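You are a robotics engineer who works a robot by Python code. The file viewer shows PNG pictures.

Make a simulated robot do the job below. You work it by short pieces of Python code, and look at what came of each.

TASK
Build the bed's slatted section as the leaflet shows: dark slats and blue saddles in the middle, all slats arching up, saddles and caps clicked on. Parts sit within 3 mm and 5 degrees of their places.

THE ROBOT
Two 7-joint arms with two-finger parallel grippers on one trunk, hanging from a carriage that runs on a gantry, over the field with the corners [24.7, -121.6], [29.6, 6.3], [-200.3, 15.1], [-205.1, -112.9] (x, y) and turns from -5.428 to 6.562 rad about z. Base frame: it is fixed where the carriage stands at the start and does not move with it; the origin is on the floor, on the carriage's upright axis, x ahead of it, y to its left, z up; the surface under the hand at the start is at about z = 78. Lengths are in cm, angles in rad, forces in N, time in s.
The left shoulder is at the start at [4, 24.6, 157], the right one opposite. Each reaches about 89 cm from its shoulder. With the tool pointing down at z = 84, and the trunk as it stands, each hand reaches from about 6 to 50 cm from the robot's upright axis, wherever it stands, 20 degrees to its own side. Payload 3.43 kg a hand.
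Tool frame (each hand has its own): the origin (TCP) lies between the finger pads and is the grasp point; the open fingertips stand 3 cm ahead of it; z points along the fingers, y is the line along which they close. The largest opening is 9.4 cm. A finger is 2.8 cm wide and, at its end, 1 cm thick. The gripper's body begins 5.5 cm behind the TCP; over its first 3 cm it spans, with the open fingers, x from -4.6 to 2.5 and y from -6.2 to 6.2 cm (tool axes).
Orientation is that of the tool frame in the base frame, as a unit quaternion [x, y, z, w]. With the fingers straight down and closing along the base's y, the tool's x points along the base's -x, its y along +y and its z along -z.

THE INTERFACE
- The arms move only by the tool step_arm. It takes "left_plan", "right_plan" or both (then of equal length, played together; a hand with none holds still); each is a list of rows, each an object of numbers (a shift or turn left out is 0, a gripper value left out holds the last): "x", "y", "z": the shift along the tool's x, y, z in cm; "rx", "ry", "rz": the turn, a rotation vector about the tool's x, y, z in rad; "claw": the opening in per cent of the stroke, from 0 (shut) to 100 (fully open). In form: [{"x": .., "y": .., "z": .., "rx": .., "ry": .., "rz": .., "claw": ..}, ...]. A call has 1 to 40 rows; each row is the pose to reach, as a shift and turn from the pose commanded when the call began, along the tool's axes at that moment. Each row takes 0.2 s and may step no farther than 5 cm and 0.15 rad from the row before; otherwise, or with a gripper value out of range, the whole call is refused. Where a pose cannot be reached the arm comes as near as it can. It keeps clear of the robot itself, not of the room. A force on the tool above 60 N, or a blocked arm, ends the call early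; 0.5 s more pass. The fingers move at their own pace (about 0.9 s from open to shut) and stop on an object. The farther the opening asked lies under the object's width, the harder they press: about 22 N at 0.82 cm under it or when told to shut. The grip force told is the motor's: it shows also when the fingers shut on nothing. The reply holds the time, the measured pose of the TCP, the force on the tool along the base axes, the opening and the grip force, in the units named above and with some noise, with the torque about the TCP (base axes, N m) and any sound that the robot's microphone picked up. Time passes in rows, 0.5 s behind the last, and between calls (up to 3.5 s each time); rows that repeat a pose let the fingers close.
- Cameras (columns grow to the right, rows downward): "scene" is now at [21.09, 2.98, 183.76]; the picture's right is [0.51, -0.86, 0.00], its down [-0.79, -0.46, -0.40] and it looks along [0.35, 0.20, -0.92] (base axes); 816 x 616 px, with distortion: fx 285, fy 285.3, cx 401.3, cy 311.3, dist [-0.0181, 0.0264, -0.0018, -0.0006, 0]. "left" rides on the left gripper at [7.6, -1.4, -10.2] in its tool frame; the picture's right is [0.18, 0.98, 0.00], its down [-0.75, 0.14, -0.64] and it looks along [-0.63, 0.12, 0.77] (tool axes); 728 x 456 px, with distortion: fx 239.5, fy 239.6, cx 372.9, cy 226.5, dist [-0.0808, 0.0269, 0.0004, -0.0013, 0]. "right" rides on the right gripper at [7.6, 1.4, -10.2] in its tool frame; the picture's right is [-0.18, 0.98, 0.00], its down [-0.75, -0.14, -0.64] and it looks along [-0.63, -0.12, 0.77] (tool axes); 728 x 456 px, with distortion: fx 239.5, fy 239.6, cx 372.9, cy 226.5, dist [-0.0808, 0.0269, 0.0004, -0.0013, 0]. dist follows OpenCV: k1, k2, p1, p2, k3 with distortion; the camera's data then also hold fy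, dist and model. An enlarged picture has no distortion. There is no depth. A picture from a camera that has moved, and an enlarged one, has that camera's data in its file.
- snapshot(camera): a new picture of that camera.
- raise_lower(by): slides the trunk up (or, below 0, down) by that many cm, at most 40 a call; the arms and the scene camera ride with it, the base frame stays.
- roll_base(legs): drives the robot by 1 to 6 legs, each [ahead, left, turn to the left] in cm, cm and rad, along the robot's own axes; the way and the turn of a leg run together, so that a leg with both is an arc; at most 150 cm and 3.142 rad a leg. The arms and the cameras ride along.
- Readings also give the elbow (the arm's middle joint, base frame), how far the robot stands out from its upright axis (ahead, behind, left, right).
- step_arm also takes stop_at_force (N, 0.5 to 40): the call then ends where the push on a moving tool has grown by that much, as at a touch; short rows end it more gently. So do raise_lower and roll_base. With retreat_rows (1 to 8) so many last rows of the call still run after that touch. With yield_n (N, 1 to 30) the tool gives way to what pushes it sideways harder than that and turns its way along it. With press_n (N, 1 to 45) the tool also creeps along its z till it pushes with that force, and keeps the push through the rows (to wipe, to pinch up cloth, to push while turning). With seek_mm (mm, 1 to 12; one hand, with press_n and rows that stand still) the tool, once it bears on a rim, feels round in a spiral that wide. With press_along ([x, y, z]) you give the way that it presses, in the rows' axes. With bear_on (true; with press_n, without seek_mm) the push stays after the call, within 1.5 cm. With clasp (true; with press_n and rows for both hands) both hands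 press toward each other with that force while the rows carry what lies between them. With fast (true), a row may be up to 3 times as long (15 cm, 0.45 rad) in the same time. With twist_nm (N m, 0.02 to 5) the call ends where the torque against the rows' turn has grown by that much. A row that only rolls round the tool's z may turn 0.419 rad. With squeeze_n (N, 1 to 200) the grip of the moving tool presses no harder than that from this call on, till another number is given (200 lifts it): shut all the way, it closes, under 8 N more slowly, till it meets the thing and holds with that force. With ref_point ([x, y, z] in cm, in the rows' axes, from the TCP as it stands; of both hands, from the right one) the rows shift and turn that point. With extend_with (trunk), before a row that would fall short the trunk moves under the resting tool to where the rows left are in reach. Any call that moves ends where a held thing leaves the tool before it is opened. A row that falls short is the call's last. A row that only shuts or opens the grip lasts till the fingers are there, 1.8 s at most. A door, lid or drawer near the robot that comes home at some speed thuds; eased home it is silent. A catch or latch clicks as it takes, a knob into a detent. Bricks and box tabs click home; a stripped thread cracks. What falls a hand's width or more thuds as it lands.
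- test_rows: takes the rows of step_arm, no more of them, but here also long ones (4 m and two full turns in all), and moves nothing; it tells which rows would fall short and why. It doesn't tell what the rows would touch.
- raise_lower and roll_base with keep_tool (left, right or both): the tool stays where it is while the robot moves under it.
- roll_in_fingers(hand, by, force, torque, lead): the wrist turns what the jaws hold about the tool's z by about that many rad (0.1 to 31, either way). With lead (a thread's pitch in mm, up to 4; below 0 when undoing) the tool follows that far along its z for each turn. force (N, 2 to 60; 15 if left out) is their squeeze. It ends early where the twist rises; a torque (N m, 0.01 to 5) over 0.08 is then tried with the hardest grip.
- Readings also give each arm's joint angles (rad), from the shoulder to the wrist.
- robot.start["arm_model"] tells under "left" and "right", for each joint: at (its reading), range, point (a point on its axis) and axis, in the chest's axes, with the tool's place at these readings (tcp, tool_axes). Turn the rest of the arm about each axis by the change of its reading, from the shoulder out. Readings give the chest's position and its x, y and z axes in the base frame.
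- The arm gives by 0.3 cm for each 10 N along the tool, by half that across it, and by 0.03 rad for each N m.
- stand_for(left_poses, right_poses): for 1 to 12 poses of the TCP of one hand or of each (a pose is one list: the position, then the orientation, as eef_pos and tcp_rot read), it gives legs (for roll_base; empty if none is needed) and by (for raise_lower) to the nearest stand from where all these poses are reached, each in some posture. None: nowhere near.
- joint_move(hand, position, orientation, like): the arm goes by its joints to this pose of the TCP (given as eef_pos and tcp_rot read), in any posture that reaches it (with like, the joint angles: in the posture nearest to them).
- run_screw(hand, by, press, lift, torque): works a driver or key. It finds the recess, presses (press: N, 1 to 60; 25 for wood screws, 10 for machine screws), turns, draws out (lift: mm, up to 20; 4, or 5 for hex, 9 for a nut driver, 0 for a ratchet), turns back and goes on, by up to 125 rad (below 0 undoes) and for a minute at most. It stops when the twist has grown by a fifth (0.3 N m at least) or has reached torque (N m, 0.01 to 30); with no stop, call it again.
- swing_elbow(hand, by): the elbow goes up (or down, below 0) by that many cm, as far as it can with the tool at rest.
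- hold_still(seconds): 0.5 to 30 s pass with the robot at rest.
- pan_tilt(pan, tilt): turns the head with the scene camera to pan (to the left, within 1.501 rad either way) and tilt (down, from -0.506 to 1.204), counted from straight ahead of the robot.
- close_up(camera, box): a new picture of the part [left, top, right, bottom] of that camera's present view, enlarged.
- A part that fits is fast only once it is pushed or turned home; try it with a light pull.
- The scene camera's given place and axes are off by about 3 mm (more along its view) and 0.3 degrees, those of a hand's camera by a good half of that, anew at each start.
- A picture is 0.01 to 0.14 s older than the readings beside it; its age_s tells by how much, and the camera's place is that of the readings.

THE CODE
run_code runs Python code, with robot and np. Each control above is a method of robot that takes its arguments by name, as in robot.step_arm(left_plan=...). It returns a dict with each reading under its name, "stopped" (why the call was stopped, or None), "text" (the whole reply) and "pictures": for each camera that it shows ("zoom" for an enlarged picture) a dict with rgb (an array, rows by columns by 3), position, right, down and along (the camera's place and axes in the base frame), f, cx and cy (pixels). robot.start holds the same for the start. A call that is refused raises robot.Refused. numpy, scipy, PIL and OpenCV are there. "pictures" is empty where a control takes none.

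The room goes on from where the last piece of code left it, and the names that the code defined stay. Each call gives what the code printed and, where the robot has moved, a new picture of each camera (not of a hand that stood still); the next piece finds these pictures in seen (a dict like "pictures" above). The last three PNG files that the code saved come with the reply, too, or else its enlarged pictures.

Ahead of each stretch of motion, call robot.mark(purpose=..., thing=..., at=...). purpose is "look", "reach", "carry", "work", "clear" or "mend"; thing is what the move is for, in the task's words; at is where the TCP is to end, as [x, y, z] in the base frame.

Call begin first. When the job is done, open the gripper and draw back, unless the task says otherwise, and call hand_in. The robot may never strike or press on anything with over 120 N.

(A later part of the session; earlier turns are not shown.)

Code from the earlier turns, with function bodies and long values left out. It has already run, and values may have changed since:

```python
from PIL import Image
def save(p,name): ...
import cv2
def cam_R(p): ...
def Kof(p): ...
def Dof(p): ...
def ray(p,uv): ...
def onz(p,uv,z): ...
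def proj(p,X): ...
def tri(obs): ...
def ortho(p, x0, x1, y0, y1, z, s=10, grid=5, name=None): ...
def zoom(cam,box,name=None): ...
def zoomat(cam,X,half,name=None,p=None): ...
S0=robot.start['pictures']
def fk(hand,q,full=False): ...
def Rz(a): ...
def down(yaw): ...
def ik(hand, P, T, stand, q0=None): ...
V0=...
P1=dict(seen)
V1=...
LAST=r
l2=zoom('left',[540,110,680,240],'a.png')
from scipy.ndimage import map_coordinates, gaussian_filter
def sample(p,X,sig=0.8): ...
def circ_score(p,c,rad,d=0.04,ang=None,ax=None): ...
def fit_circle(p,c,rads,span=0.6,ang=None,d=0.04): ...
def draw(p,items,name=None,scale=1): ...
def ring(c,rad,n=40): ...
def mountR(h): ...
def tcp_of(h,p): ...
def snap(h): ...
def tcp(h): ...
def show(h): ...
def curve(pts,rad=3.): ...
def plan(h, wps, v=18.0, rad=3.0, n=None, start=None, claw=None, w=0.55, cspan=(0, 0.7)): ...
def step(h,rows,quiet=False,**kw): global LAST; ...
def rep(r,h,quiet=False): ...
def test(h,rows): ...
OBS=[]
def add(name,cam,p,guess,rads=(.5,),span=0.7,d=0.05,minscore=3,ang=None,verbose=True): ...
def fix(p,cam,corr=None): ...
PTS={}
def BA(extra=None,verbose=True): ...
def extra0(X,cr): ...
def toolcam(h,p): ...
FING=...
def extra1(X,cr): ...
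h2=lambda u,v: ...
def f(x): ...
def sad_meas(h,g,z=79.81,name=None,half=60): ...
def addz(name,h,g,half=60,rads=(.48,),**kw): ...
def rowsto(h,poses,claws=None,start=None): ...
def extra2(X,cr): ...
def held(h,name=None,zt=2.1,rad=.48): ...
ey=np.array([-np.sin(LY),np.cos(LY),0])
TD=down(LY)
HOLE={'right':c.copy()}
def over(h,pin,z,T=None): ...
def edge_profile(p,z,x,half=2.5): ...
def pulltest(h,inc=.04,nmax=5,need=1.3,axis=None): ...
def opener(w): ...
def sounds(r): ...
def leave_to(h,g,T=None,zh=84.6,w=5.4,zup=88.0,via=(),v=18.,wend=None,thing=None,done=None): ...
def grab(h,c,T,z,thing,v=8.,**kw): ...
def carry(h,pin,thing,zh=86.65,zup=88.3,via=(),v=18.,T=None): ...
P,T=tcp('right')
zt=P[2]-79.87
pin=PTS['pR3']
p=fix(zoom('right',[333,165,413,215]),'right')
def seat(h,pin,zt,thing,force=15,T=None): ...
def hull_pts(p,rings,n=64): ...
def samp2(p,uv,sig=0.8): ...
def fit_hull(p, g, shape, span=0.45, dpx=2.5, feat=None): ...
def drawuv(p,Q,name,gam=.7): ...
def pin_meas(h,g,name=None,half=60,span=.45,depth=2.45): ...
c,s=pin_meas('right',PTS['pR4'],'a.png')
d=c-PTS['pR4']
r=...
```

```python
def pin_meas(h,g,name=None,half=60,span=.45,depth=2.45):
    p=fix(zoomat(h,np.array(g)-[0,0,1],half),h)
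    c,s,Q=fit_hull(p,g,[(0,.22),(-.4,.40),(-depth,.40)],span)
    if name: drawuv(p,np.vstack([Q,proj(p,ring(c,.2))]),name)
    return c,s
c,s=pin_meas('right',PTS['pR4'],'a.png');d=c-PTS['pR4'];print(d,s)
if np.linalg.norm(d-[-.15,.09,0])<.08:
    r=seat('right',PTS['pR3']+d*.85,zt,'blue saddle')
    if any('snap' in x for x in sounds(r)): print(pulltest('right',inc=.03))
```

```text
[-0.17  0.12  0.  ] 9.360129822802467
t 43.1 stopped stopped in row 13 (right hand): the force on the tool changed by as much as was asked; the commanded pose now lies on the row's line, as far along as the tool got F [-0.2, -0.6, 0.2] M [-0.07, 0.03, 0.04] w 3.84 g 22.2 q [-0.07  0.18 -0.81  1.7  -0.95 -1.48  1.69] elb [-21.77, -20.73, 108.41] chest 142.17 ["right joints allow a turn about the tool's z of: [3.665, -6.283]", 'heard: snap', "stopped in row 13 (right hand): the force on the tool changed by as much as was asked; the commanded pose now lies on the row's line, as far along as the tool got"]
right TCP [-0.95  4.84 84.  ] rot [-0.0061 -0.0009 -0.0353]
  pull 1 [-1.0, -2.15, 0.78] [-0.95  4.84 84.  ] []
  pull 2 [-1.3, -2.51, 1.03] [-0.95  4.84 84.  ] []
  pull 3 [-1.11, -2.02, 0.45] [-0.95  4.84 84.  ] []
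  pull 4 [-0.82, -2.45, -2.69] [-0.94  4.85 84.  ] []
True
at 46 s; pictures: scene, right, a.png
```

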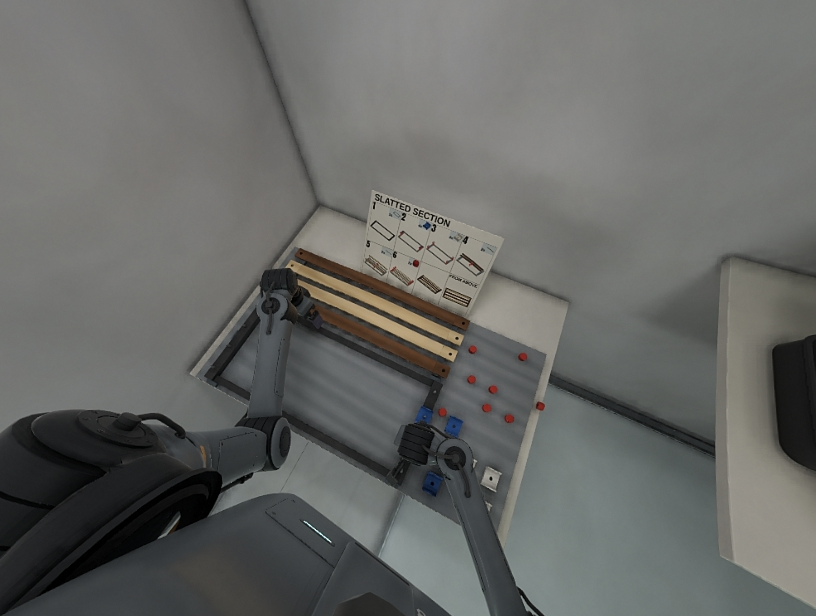

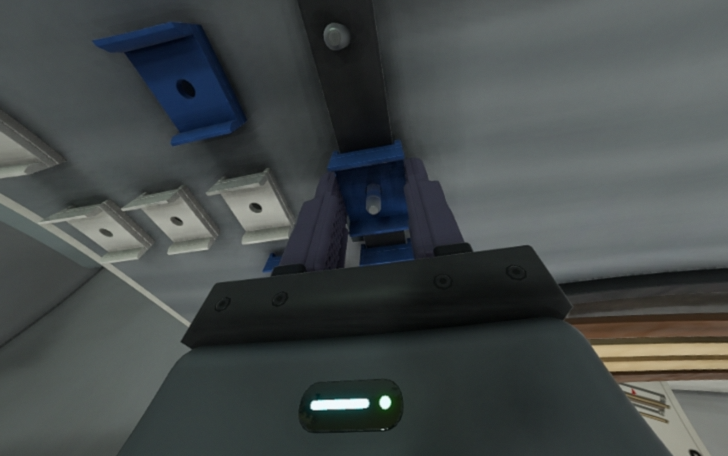

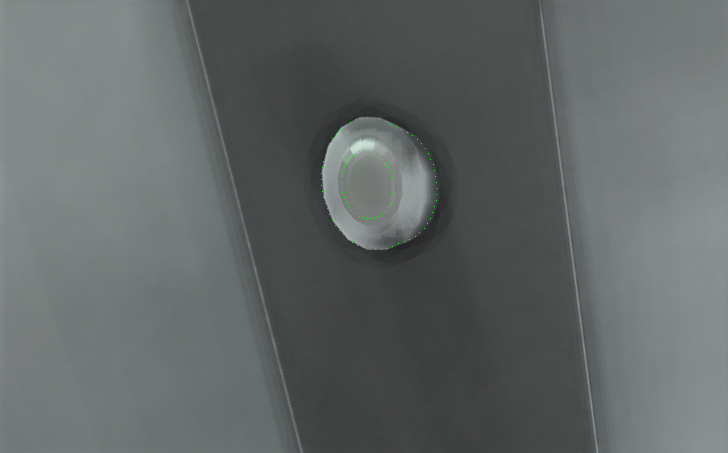

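```python
def both(rl,rr,**kw):
    global LAST
    n=max(len(rl),len(rr));rl=rl+[rl[-1]]*(n-len(rl));rr=rr+[rr[-1]]*(n-len(rr))
    t=robot.test_rows(left_plan=rl,right_plan=rr);print(t['text'])
    assert 'every row is in reach' in t['text']
    r=robot.step_arm(left_plan=rl,right_plan=rr,**kw);LAST=r;rep(r,'left');rep(r,'right');return r
P,T=tcp('right');robot.mark(purpose='clear',thing='blue saddle',at=[1,-32,89])
r=robot.step_arm(right_plan=opener(5.4));print(r['right_width'],sounds(r))
P,T=tcp('right')
rr=plan('right',[((P[0],P[1],88.5),T),((0,-32,89),TD)],rad=1.8,v=20)
g=PTS['b1']+[-.15,0,0]
rl=plan('left',[((g[0],g[1],88.3),TD),((g[0],g[1],84.7),TD)],rad=2.5,v=20,claw=(9.4,4.9))
print(len(rl),len(rr))
robot.mark(purpose='reach',thing='blue saddle',at=[g[0],g[1],82])
r=both(rl,rr)
f2=zoom('left',[290,145,470,258],'a.png')
```

```text
5.44 []
18 14
every row is in reach
t 52.5 stopped None F [-0.3, -0.9, -0.7] M [-0.06, -0.04, 0.0] w 4.9 g 0.0 q [ 0.06 -0.12 -0.92  1.37  0.36 -1.5   0.65] elb [-12.04, 24.89, 108.91] chest 142.18 ["left joints allow a turn about the tool's z of: [6.283, -0.349]", "right joints allow a turn about the tool's z of: [4.538, -0.873]"]
left TCP [ 7.69 -4.48 84.6 ] rot [-0.0019  0.0012 -0.0424]
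t 52.5 stopped None F [0.1, 0.1, -0.5] M [0.01, 0.0, -0.02] w 5.44 g 0.1 q [-0.36 -0.17  0.43  2.    0.14 -1.61 -0.68] elb [-29.75, -11.4, 109.72] chest 142.18 ["left joints allow a turn about the tool's z of: [6.283, -0.349]", "right joints allow a turn about the tool's z of: [4.538, -0.873]"]
right TCP [ -0.22 -32.09  88.86] rot [-0.0006 -0.001  -0.0379]
at 52 s; pictures: scene, right, left, a.png
```

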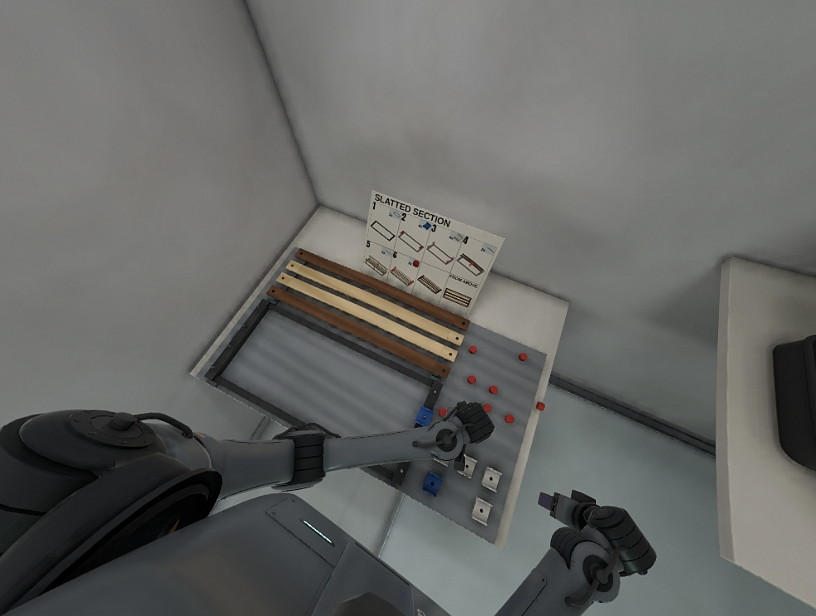

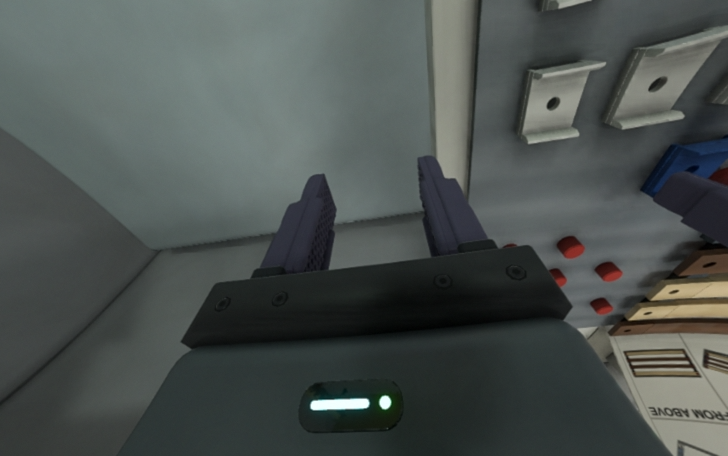

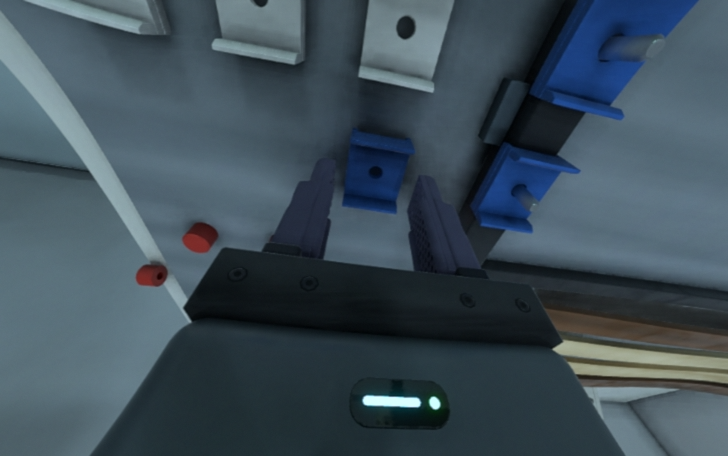

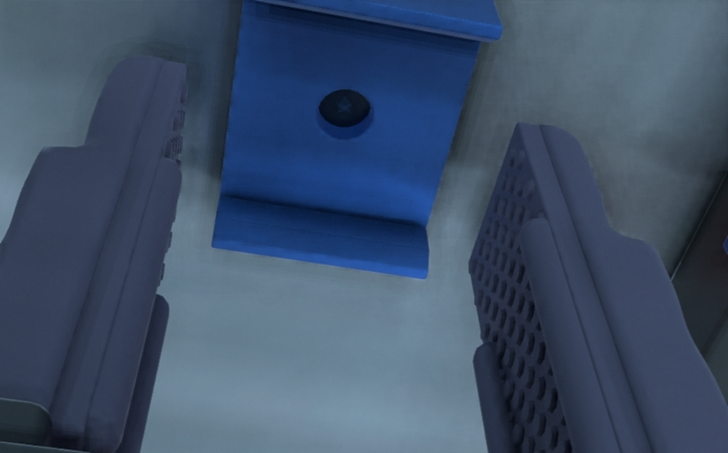

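```python
tf2=toolcam('left',f2)
FING+=[('left',tf2,(186,65),(1.4,-2.45,3.0)),('left',tf2,(517,123),(1.4,2.45,3.0)),('left',tf2,(469,267),(-1.4,2.45,3.0))]
print([ (proj(tf2,np.array(x[3])+[0,np.sign(x[3][1])*.12,0])[0],x[2]) for x in FING[3:]])
addz('b1','left',PTS['b1']);addz('w1','left',PTS['w1'])
PL0=[PTS['pR%d'%(i+1)]+64*ey for i in range(4)]
SL0=[PTS['sR%d'%(i+1)]+64*ey for i in range(4)]
V5={'l':zoomat('scene',(PL0[1]+PL0[2])/2,68),'s':zoomat('scene',(SL0[1]+SL0[2])/2,68)}
for i in range(4):
    add('sL%d'%(i+1),'scene',V5['s'],SL0[i]+[-.25,-.1,0],span=.8,d=.07)
    if i<3: add('sL%d'%(i+1),'left',S0['left'],SL0[i],span=.8,d=.09)
add('sL1','left',l2,SL0[0],span=.8)
add('sL1','left',P1['left'],SL0[0],span=.8,d=.08);add('sL2','left',P1['left'],SL0[1],span=.8,d=.08)
add('sL3','scene',V1['slats'],SL0[2]+[-.25,-.1,0],span=.8,d=.08);add('sL4','scene',V1['slats'],SL0[3]+[-.25,-.1,0],span=.8,d=.08)
BA(extra2)
save(V5['l'],'a.png');save(V5['s'],'b.png')
```

```text
[(array([180.75,  57.39]), (186, 65)), (array([514.9 , 115.89]), (517, 123)), (array([465.38, 260.79]), (469, 267))]
b1 left [ 7.62 -4.32 79.88] 0.48 8.4
w1 left [-0.48 -4.04 79.86] 0.48 12.6
sL1 scene [23.82 67.59 80.98] 0.5 7.8
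sL1 left [23.76 68.25 80.98] 0.5 7.0
sL2 scene [29.61 67.36 80.97] 0.5 10.9
sL2 left [29.63 68.01 80.97] 0.5 9.0
sL3 scene [35.39 67.11 80.98] 0.5 11.4
sL3 left [35.46 67.76 80.98] 0.5 8.4
sL4 scene [41.17 66.88 80.99] 0.5 7.7
sL1 left [24.06 68.17 80.98] 0.5 7.7
sL1 left [24.   68.31 80.98] 0.5 5.1
sL2 left [29.84 68.03 80.97] 0.5 6.8
sL3 scene [35.39 67.15 80.98] 0.5 10.6
sL4 scene [41.18 66.92 80.99] 0.5 7.1
scene [-0.3  -0.14 -0.09] [ 0.08  0.04 -0.11] sd [0.08 0.06 0.07] [0.04 0.04 0.02]
left [-0.05 -0.06  0.14] [-0.   -0.16 -0.12] sd [0.03 0.04 0.07] [0.08 0.1  0.07]
right [-0.08 -0.11  0.03] [-0.14  0.11 -0.09] sd [0.03 0.03 0.06] [0.06 0.06 0.06]
b1 [ 7.63 -4.46 79.92] sd [0.04 0.03 0.05] res [0.7, 1.6, 0.6, 5.5, 5.5, 2.9]
b2 [  7.37 -11.48  79.92] sd [0.04 0.03 0.05] res [0.6, 0.6]
b3 [-8.35 -3.86 79.92] sd [0.04 0.03 0.05] res [0.0, 1.0, 1.0]
b4 [ -8.61 -10.86  79.92] sd [0.04 0.03 0.05] res [0.2, 1.1, 0.9]
b5 [  5.63 -21.26  79.9 ] sd [0.04 0.03 0.05] res [2.7, 2.4]
pR1 [14.06  4.28 83.75] sd [0.04 0.03 0.06] res [0.6, 2.0, 1.5, 3.4]
pR2 [ 6.54  4.57 83.73] sd [0.04 0.03 0.06] res [1.1, 0.4, 0.9, 1.4]
pR3 [-0.96  4.87 83.74] sd [0.04 0.03 0.06] res [0.5, 0.6, 0.7]
pR4 [-8.44  5.15 83.74] sd [0.04 0.03 0.06] res [1.2, 0.5, 0.6]
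sL1 [23.91 67.89 81.06] sd [0.04 0.04 0.06] res [0.7, 1.4, 4.9, 4.3]
sL2 [29.7  67.67 81.06] sd [0.04 0.04 0.06] res [0.6, 1.1, 1.5]
sL3 [35.48 67.44 81.06] sd [0.04 0.05 0.06] res [0.2, 1.2, 1.6]
sL4 [41.28 67.26 81.06] sd [0.05 0.05 0.06] res [0.8, 0.7]
sR1 [21.46  4.03 81.06] sd [0.04 0.03 0.06] res [0.5, 1.1, 1.6, 0.7]
sR2 [27.23  3.81 81.05] sd [0.04 0.03 0.06] res [0.8, 1.0, 1.7, 2.1, 1.1]
sR3 [33.05  3.57 81.06] sd [0.04 0.03 0.06] res [1.0, 0.4, 1.2, 2.9, 0.4]
sR4 [38.87  3.35 81.07] sd [0.04 0.03 0.06] res [0.6, 1.0, 2.0, 3.6, 0.9]
w1 [-0.38 -4.15 79.92] sd [0.04 0.03 0.05] res [0.5, 1.4, 1.8, 1.6]
w2 [ -0.63 -11.22  79.91] sd [0.04 0.03 0.05] res [2.1, 1.0, 2.4]
w3 [ -0.92 -18.18  79.93] sd [0.04 0.03 0.05] res [1.3, 1.0, 3.1, 3.3]
w4 [ -8.88 -17.85  79.92] sd [0.04 0.03 0.05] res [0.4, 1.2, 1.0]
at 52 s; pictures: a.png, b.png
```

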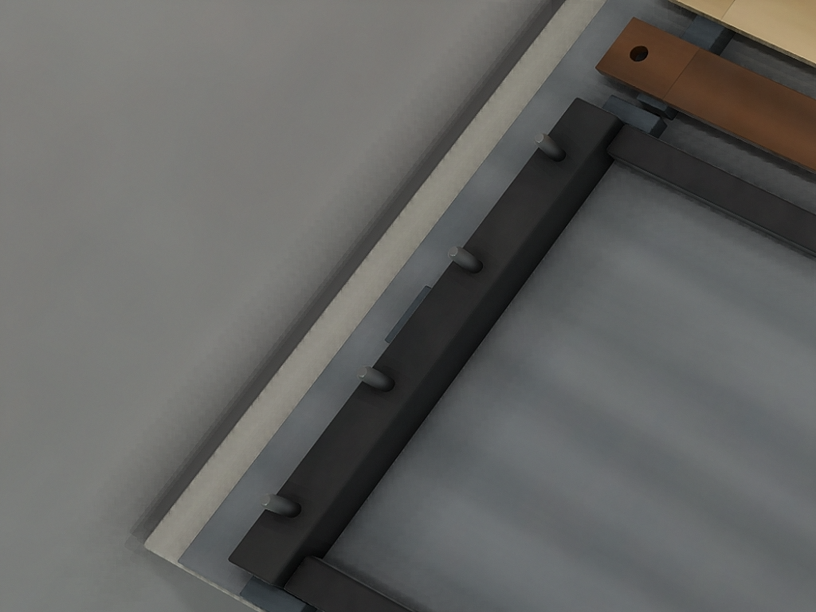

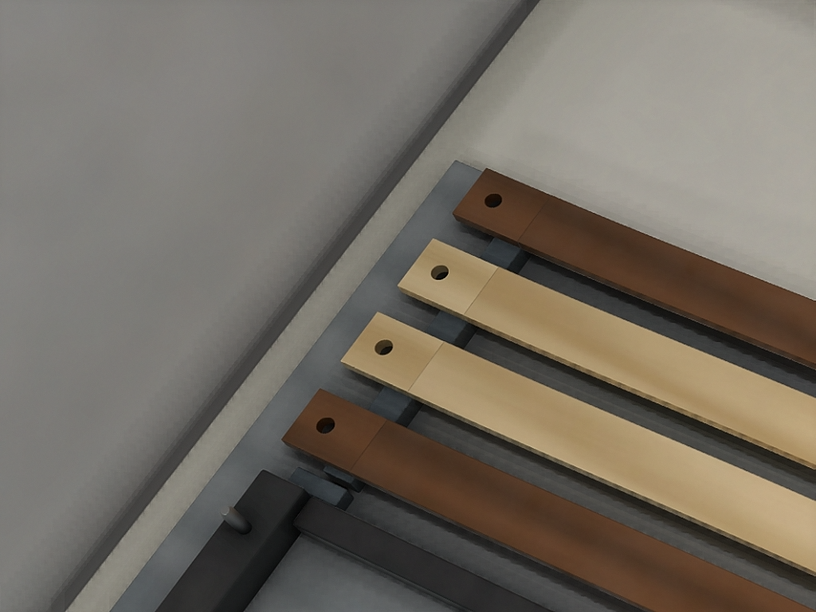

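```python
PSH=[(0,.22),(-.4,.40),(-2.45,.40)]
for i in range(4):
    g=PTS['pR%d'%(i+1)]+63.9*ey
    for n,cam,p in(('V5','scene',V5['l']),('V0','scene',V0['lrail']),('l2','left',l2)):
        if n=='l2' and i>0:continue
        q=fix(p,cam);c,s,Q=fit_hull(q,g,PSH,span=.6,dpx=1.5 if cam=='scene' else 2.5);print(i+1,n,c,round(s,1))
        OBS.append(('pL%d'%(i+1),cam,p,tuple(proj(q,c)[0])))
BA(extra2,verbose=False)
for k in PTS:
    if k[0]=='p':print(k,PTS[k])
Sn=snap('scene');wz=zoom('scene',[230,100,400,300],'a.png')
im=Image.fromarray(S0['scene']['rgb'].astype('uint8')).crop((220,120,400,300)).resize((720,720),Image.BICUBIC);im.save('b.png')
im=Image.fromarray(S0['left']['rgb'].astype('uint8')).crop((440,0,728,340)).resize((720,850),Image.BICUBIC);im.save('c.png')
```

```text
1 V5 [16.47 68.2  83.75] 4.1
1 V0 [16.48 68.22 83.75] 4.5
1 l2 [16.56 68.2  83.75] 5.7
2 V5 [ 8.98 68.48 83.73] 4.5
2 V0 [ 8.99 68.53 83.73] 5.1
3 V5 [ 1.48 68.77 83.74] 4.5
3 V0 [ 1.49 68.75 83.74] 4.9
4 V5 [-6.02 69.09 83.74] 4.6
4 V0 [-6.01 69.07 83.74] 5.0
pR1 [14.06  4.28 83.75]
pR2 [ 6.54  4.56 83.73]
pR3 [-0.96  4.87 83.75]
pR4 [-8.44  5.15 83.75]
pL1 [16.52 68.18 83.75]
pL2 [ 9.02 68.48 83.74]
pL3 [ 1.52 68.75 83.75]
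pL4 [-5.98 69.07 83.75]
at 52 s; pictures: a.png, b.png, c.png
```

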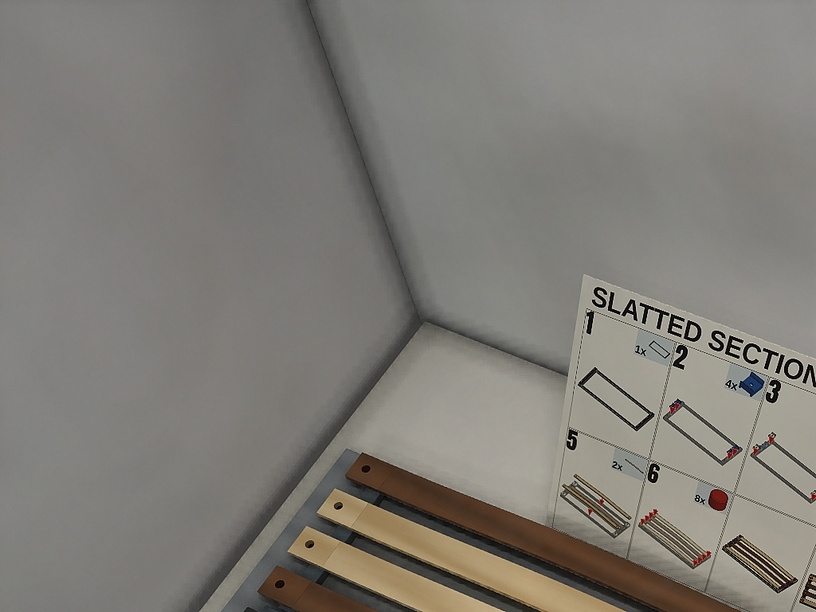

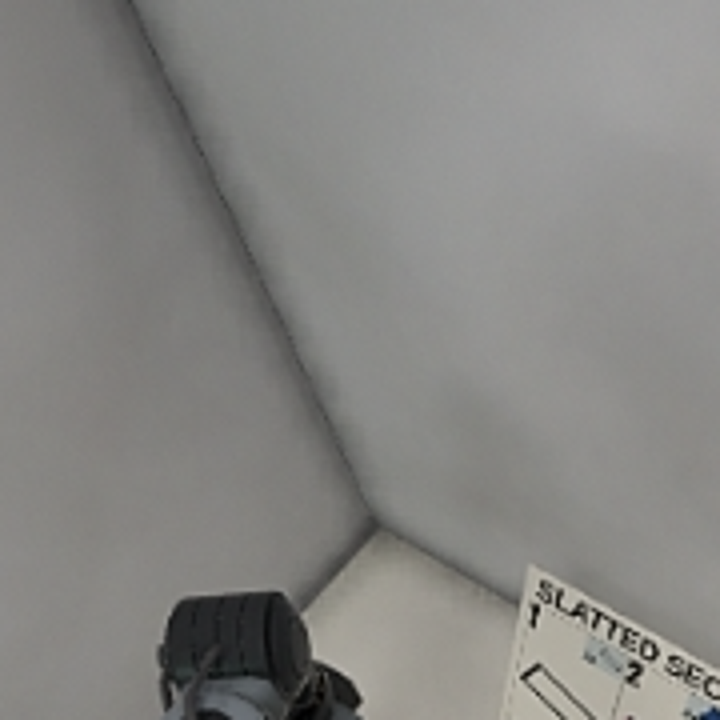

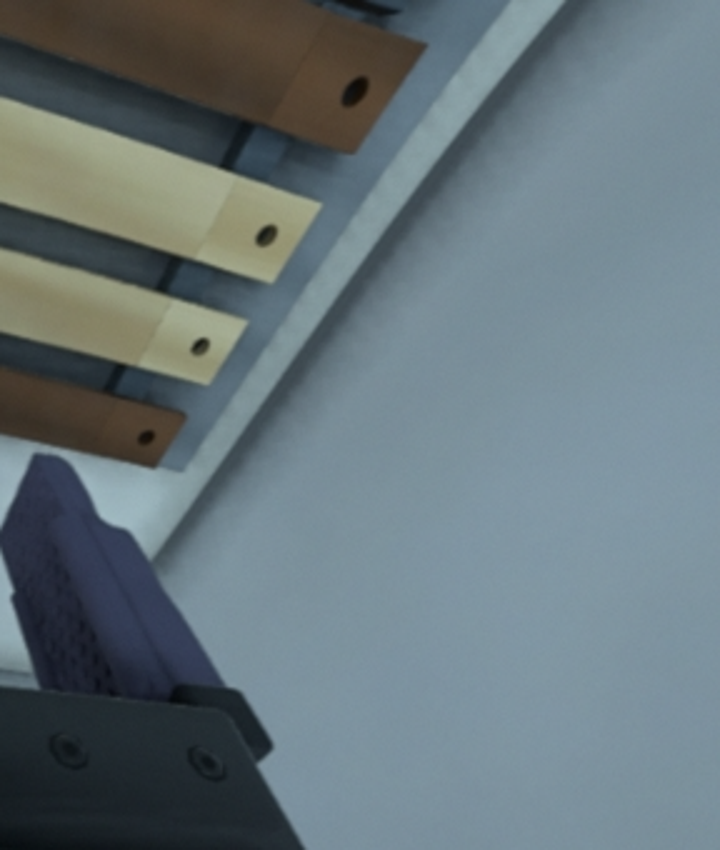

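```python
def bearing(p,uv):
    d=ray(p,uv);return np.array(p['position'][:2]),d[:2]/np.linalg.norm(d[:2])
pa=fix(wz,'scene');pb_=fix(S0['scene'],'scene')
for ua,ub in(((307,2),(220+130/4,120+2/4)),((340,95),(220+200/4,120+155/4)),((405,280),(220+300/4,120+360/4))):
    o1,d1=bearing(pa,ua);o2,d2=bearing(pb_,ub);t=np.linalg.solve(np.stack([d1,-d2],1),o2-o1);X=o1+t[0]*d1
    print('corner',X,'beyond left pins',(np.r_[X,0]-PTS['pL2'])@ey)
for z in(78.5,):
    X=onz(pa,(424,321),z);print('table corner',X,(X-PTS['pL2'])@ey)
    X=onz(fix(V5['l'],'scene'),(146,546),z);print('table near corner',X,(X-PTS['pL2'])@ey)
zoom('scene',[415,385,505,465],'a.png');zoom('right',[560,100,728,300],'b.png')
```

```text
corner [67.04 75.78] beyond left pins 9.440385157735072
corner [66.52 75.26] beyond left pins 8.899590110154076
corner [67.54 76.36] beyond left pins 10.0437011969105
table corner [66.25 74.3  78.5 ] 7.9335183602875174
table near corner [-10.84  76.95  78.5 ] 7.733393202487237
at 52 s; pictures: a.png, b.png
```

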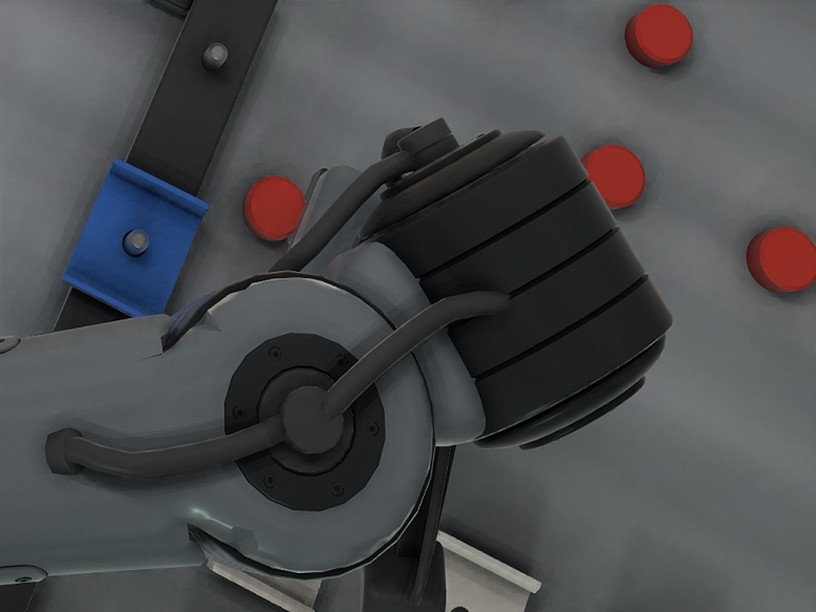

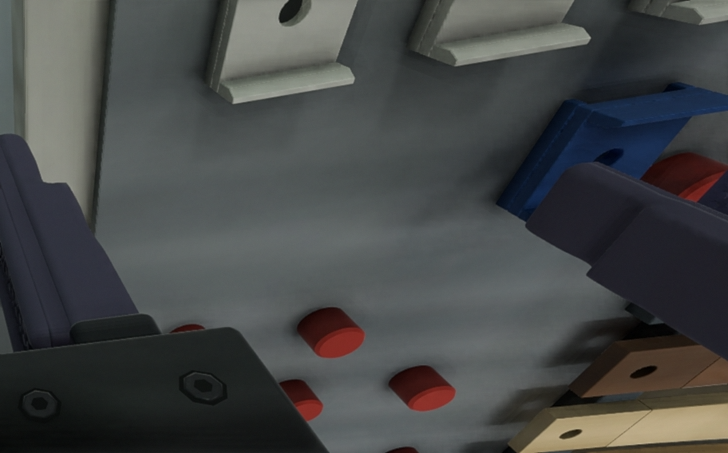

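```python
LY=-0.0383;ex=np.array([np.cos(LY),np.sin(LY),0]);ey=np.array([-np.sin(LY),np.cos(LY),0]);TD=down(LY)
PLATE=79.9
c,s,p=sad_meas('left',PTS['b1'],z=PLATE);print(c,s)
r=grab('left',(c[0]-.08,c[1]-.03),TD,82.05,'blue saddle')
P,T=tcp('left');zt=P[2]-PLATE
c,s,t=held('left','a.png',zt=zt);print('hole',c,s);HOLE['left']=c
assert 3.6<r['left_width']<4.0 and abs(c[0])<.4 and abs(c[1])<.2
def carry(h,pin,thing,zh=86.65,zup=88.3,via=(),v=20.,T=None):
    T=TD if T is None else T
    P,T0=tcp(h);robot.mark(purpose='carry',thing=thing,at=list(over(h,pin,83.85,T)))
    rows=plan(h,[((P[0],P[1],zup),T0)]+list(via)+[(over(h,pin,zup,T),T),(over(h,pin,zh,T),T)],rad=[1.8]+[8]*len(via)+[1.3],v=v,start=(P,T0))
    t=robot.test_rows(**{h+'_plan':rows});assert 'every row is in reach' in t['text'],t['text']
    return step(h,rows)
pin=PTS['pL2']
r=carry('left',pin,'blue saddle',zh=83.75+zt+.85,zup=88.6)
print(r['stands out'])
c,s,t=held('left',zt=zt);print('hole',c,s)
c,s=pin_meas('left',PTS['pL3'],'b.png');d=c-PTS['pL3'];print(d,s)
p=fix(zoom('left',[333,165,413,215]),'left');draw(p,[ring(pin+d,.22)],'c.png')
```

```text
[ 7.59 -4.43 79.9 ] 7.722161635424449
t 54.8 stopped None F [0.2, 0.0, 0.2] M [0.0, 0.0, 0.02] w 3.86 g 21.8 q [ 0.06 -0.14 -0.91  1.29  0.36 -1.43  0.65] elb [-12.12, 24.16, 108.96] chest 142.18 ["left joints allow a turn about the tool's z of: [6.283, 0.0]"]
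left TCP [ 7.45 -4.38 82.13] rot [ 0.0057 -0.0036 -0.035 ]
hole [-0.24 -0.01  2.23] 7.281068535904308
t 59.9 stopped None F [-0.7, -0.3, -0.9] M [0.0, -0.01, 0.0] w 3.86 g 22.2 q [ 0.06  0.12  1.12  1.44 -0.02 -1.56 -1.01] elb [-11.04, 38.31, 108.93] chest 142.18 ["left joints allow a turn about the tool's z of: [4.363, -6.283]"]
left TCP [ 8.64 68.46 86.51] rot [ 0.0023 -0.0025 -0.033 ]
[32.1, 12.5, 69.0, 42.4]
hole [-0.24 -0.01  2.23] 6.3218984097863755
[0.06 0.08 0.  ] 8.462971788017253
at 60 s; pictures: scene, left, a.png, b.png, c.png
```

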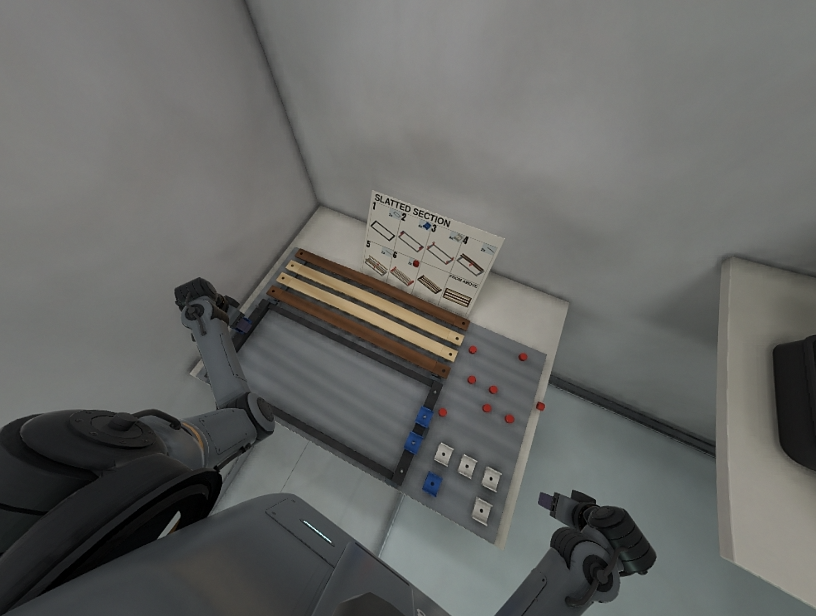

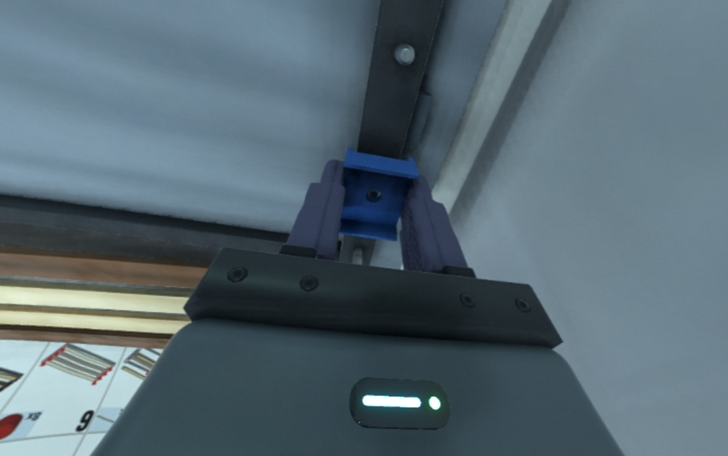

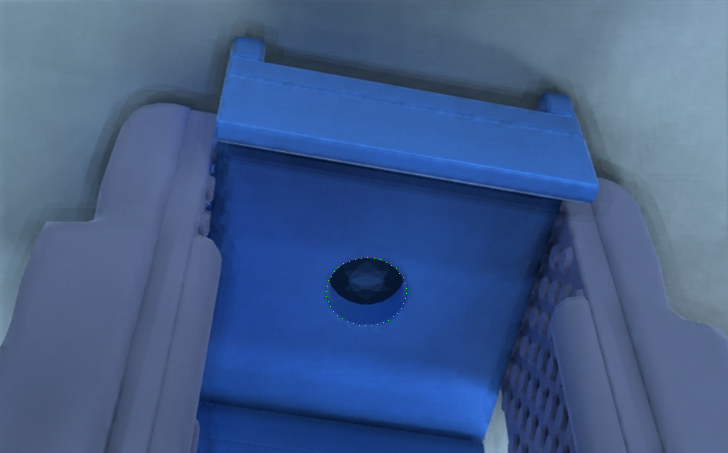

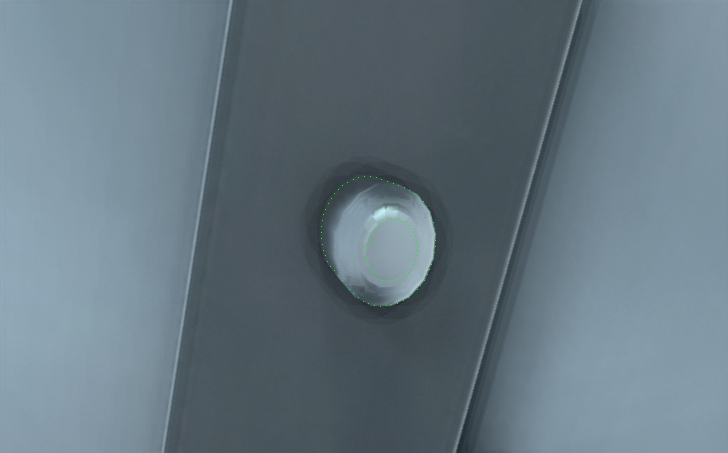

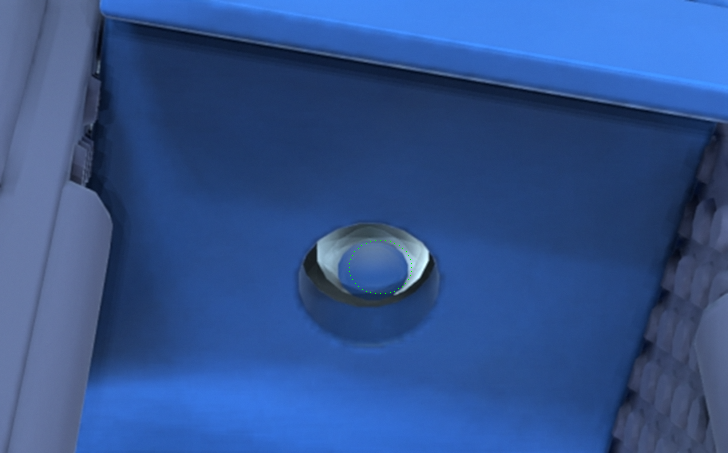

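```python
def seat(h,pin,zt,thing,force=15,T=None):
    T=TD if T is None else T
    zseat=81.75+zt
    P,T0=tcp(h);robot.mark(purpose='work',thing=thing,at=list(over(h,pin,zseat,T)))
    z0=min(P[2]-.1,83.75+zt+.55) if P[2]>83.75+zt+.65 else P[2]
    zs=[z0,z0-.25,z0-.6]+list(np.linspace(z0-1.05,zseat+.25,4))+list(np.arange(zseat+.05,zseat-1.1,-.15))
    r=step(h,rowsto(h,[(over(h,pin,z,T),T) for z in zs],start=(P,T0)),stop_at_force=force)
    return r
def rep(r,h,quiet=False):
    if quiet:return
    print('t',r['clock'],'stop:',(r['stopped'] or '')[:75],'F',r[h+'_wrist_force'],'M',r[h+'_moment'],'w',r[h+'_width'],'g',r[h+'_gripper_force'],'q',np.array(r[h+'_joint angles']),'elb',r[h+'_elbow'],sounds(r))
    show(h)
r=seat('left',pin+d*[1,.7,0],zt,'blue saddle')
ok=any('snap' in x for x in sounds(r)) and pulltest('left',inc=.04);print(ok)
if ok:
    r=leave_to('left',PTS['b3'],thing='blue saddle',done='blue saddle',w=5.2,zup=88.8,v=20)
    c,s,p=sad_meas('left',PTS['b3'],z=PLATE,name='a.png');print(c,s,PTS['b3'])
```

```text
t 63.2 stop: stopped in row 14 (left hand): the force on the tool changed by as much as  F [-0.8, -0.4, 1.1] M [0.04, -0.16, 0.02] w 3.86 g 22.2 q [ 0.07  0.13  1.11  1.34 -0.03 -1.49 -1.  ] elb [-10.88, 38.74, 108.94] ['heard: snap']
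left TCP [ 8.8  68.6  84.03] rot [ 0.0011 -0.0005 -0.0424]
  pull 1 [-0.22, -0.22, -0.21] [ 8.81 68.6  84.04] []
  pull 2 [0.95, 0.67, -2.75] [ 8.8  68.6  84.04] []
True
opened 5.21 []
t 71.4 stop:  F [-0.3, 0.4, 0.4] M [0.0, 0.06, 0.0] w 5.21 g 0.0 q [-0.06 -0.04 -1.36  1.5   1.   -1.49  0.44] elb [-17.13, 27.71, 108.54] []
left TCP [-8.03 -3.84 84.65] rot [-0.0005  0.0024 -0.0378]
[-8.18 -3.76 79.9 ] 8.865295266733204 [-8.35 -3.86 79.92]
at 71 s; pictures: scene, left, a.png
```

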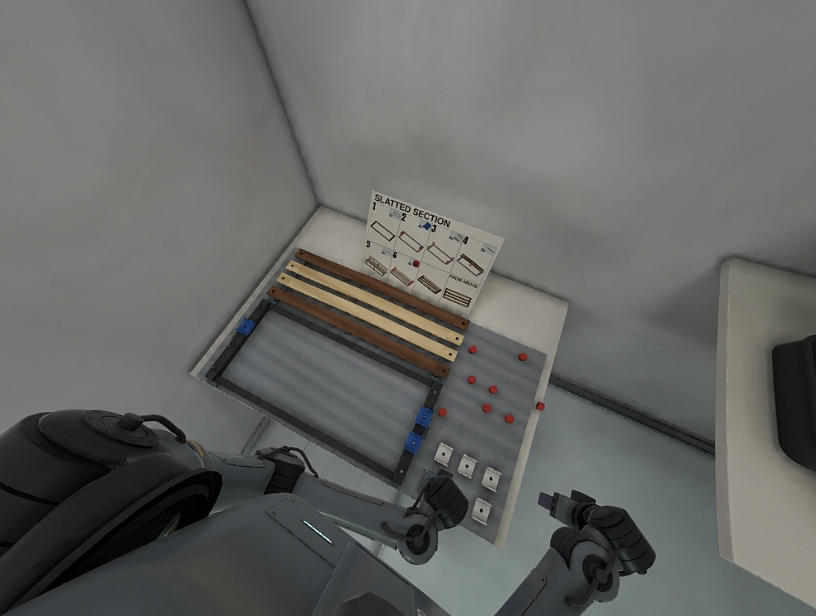

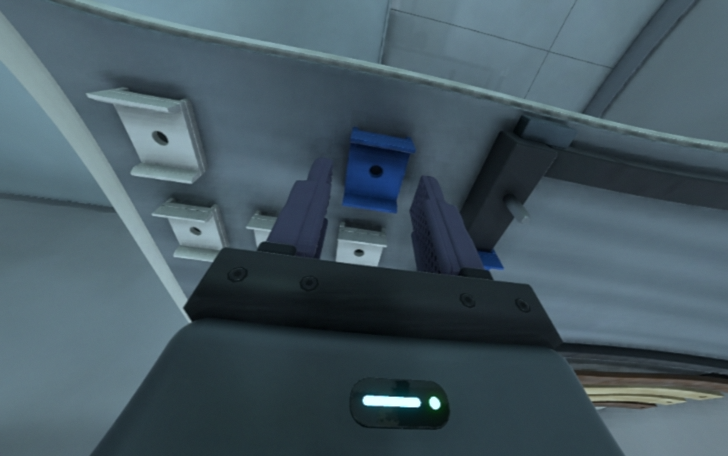

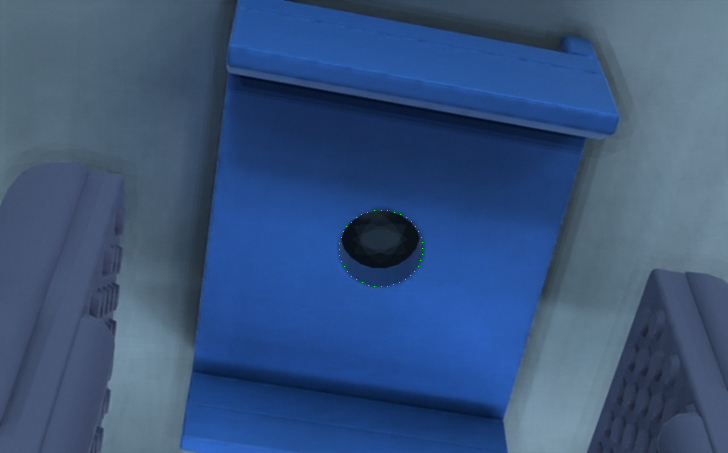

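```python
def pick_and_hover(h,c,pinname,ref,thing,zup=88.6,Tg=None):
    global zt,d,pin,r
    r=grab(h,(c[0],c[1]),TD if Tg is None else Tg,82.05,thing)
    P,T=tcp(h);zt=P[2]-PLATE
    c,s,t=held(h,zt=zt);print('hole',c,s);HOLE[h]=c
    assert 3.6<r[h+'_width']<4.0 and abs(c[0])<.45 and abs(c[1])<.2
    pin=PTS[pinname]
    r=carry(h,pin,thing,zh=83.75+zt+.95,zup=zup)
    c,s,t=held(h,zt=zt);print('hole',c,s)
    d=np.zeros(3)
    if ref:
        c,s=pin_meas(h,PTS[ref],'b.png');d=c-PTS[ref];print('d',d,s)
    p=fix(zoom(h,[333,165,413,215]),h);draw(p,[ring(pin+d,.22)],'c.png')
pick_and_hover('left',c,'pL3','pL4','blue saddle')
```

```text
t 73.8 stop:  F [-0.4, -0.5, 0.2] M [0.02, -0.02, 0.0] w 3.86 g 21.7 q [-0.14 -0.07 -1.25  1.43  0.92 -1.38  0.43] elb [-19.44, 27.14, 109.0] []
left TCP [-8.26 -3.66 81.97] rot [-0.0016  0.0015 -0.0349]
hole [ 0.06 -0.02  2.07] 7.831031739130548
t 80.9 stop:  F [-0.8, 0.3, -0.2] M [0.04, 0.01, 0.01] w 3.86 g 21.7 q [-0.73  0.89  0.48  1.41 -1.13 -0.43  1.  ] elb [-23.16, 60.26, 125.04] []
left TCP [ 1.62 68.74 86.8 ] rot [-0.0026 -0.003  -0.0365]
hole [ 0.08 -0.02  2.07] 5.918330434668263
d [0.04 0.12 0.  ] 8.781091346516247
at 81 s; pictures: scene, left, b.png, c.png
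```

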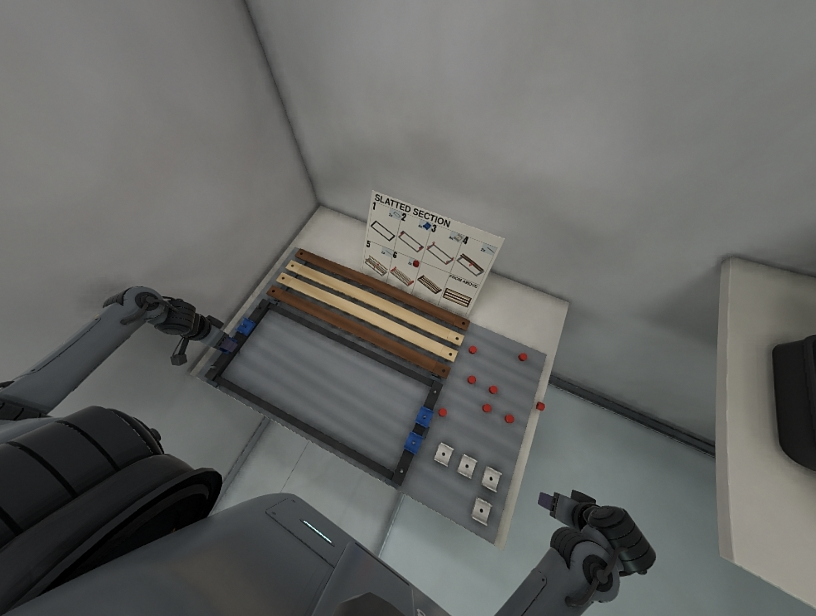

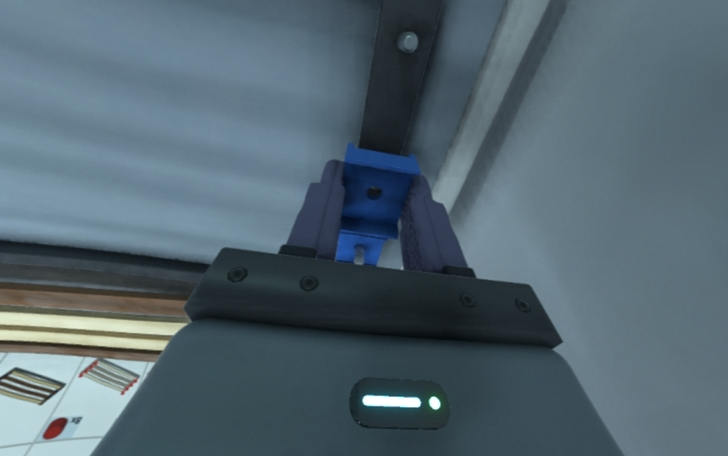

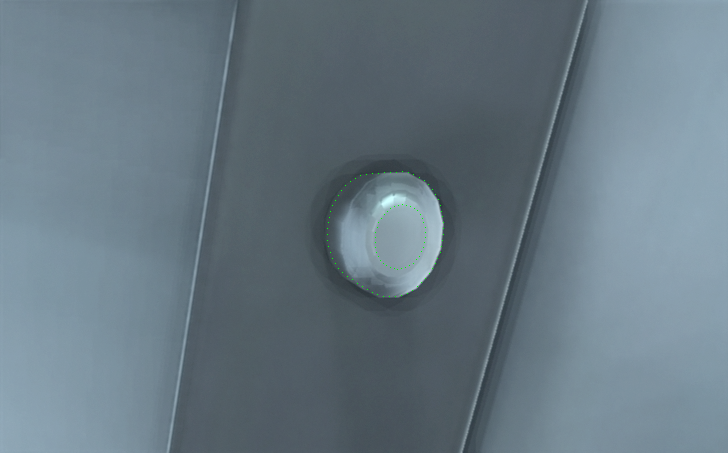

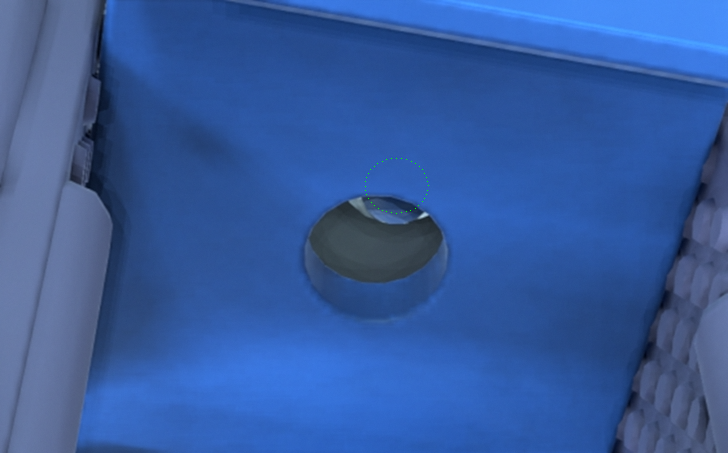

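```python
def arm_pts(h,r=None):
    r=r or LAST;A=np.array(r['chest axes']).T if False else np.array(r['chest axes']);
    A=np.array(r['chest axes']);Rb=A.T if A[0][1]<0 else A
    pts=fk(h,r[h+'_joint angles'],True)[2];return pts@Rb.T+r['chest position']
def wallgap(h='left',r=None):
    pts=arm_pts(h,r);g=8.0-(pts[3:6]-PTS['pL2'])@ey;print('elbow, wrist-yaw, wrist at',pts[3:6].round(1).tolist(),'axis gaps to wall',g)
wallgap();print(r['stands out'])
r=seat('left',pin+d+[.04,-.04,0],zt,'blue saddle')
ok=any('snap' in x for x in sounds(r)) and pulltest('left',inc=.04);print(ok);wallgap()
```

```text
elbow, wrist-yaw, wrist at [[-23.2, 60.3, 125.2], [-0.1, 71.5, 112.9], [1.6, 68.7, 105.8]] axis gaps to wall [17.42  5.36  8.09]
[32.1, 14.8, 72.3, 42.4]
t 84.0 stop: stopped in row 13 (left hand): the force on the tool changed by as much as  F [-0.6, 2.5, -1.5] M [0.06, 0.03, -0.02] w 3.86 g 21.9 q [-0.65  0.88  0.39  1.32 -1.06 -0.42  0.93] elb [-22.23, 59.96, 124.11] ['heard: snap']
left TCP [ 1.56 68.74 83.95] rot [ 0.0002  0.001  -0.046 ]
  pull 1 [-1.13, 2.45, -0.92] [ 1.55 68.74 83.95] []
  pull 2 [-0.73, 1.82, -0.46] [ 1.55 68.74 83.95] []
  pull 3 [-1.04, 2.35, -0.88] [ 1.55 68.74 83.95] []
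  pull 4 [0.25, 3.04, -3.57] [ 1.55 68.73 83.96] []
True
elbow, wrist-yaw, wrist at [[-22.1, 59.8, 123.9], [-0.1, 71.4, 110.1], [1.7, 68.8, 103.0]] axis gaps to wall [17.85  5.38  7.96]
at 87 s; pictures: scene, left
```

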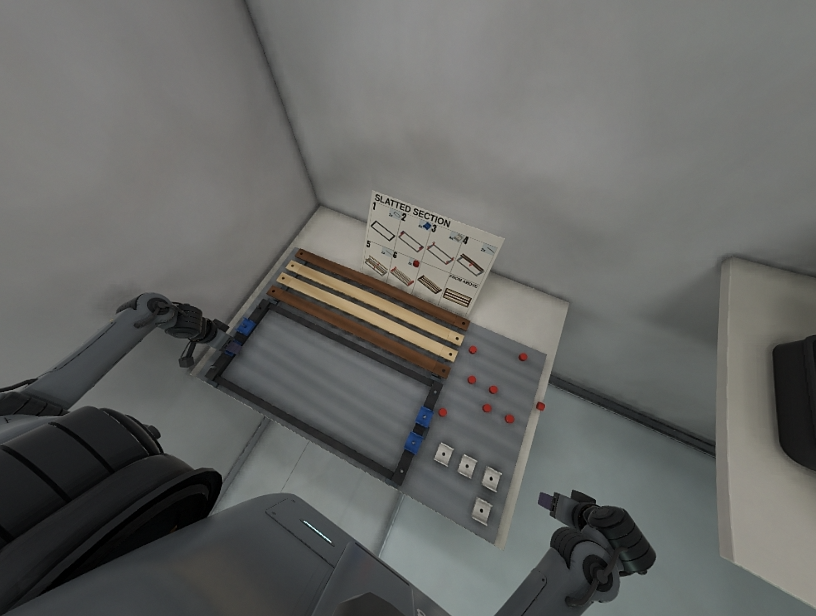

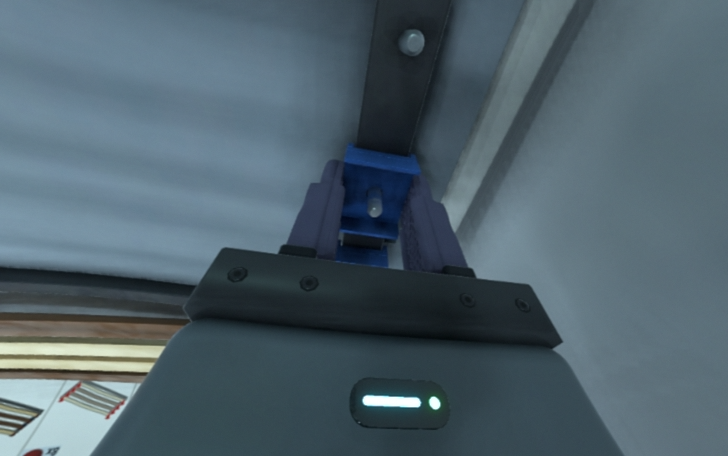

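```python
r=leave_to('left',PTS['w1'],thing='white saddle',done='blue saddle',w=5.2,zup=88.4,v=20,via=[((12,35,88.6),TD)])
wallgap()
c,s,p=sad_meas('left',PTS['w1'],z=PLATE,name='a.png');print(c,s,PTS['w1'])
zoomat('scene',(PTS['pL2']+PTS['pL3'])/2,68,'b.png')
```

```text
opened 5.24 []
t 93.0 stop:  F [0.4, -0.3, 0.2] M [-0.03, 0.01, 0.0] w 5.24 g 0.1 q [ 0.61 -0.05 -1.52  1.31 -1.33 -0.95  2.87] elb [3.26, 24.69, 114.7] []
left TCP [ 0.02 -4.25 84.43] rot [ 0.005  -0.0008 -0.0361]
elbow, wrist-yaw, wrist at [[3.4, 24.6, 114.7], [6.2, -2.9, 108.0], [0.1, -4.4, 103.4]] axis gaps to wall [52.04 79.45 81.15]
[-0.25 -4.17 79.9 ] 8.18141234888486 [-0.38 -4.15 79.92]
at 93 s; pictures: scene, left, a.png, b.png
```

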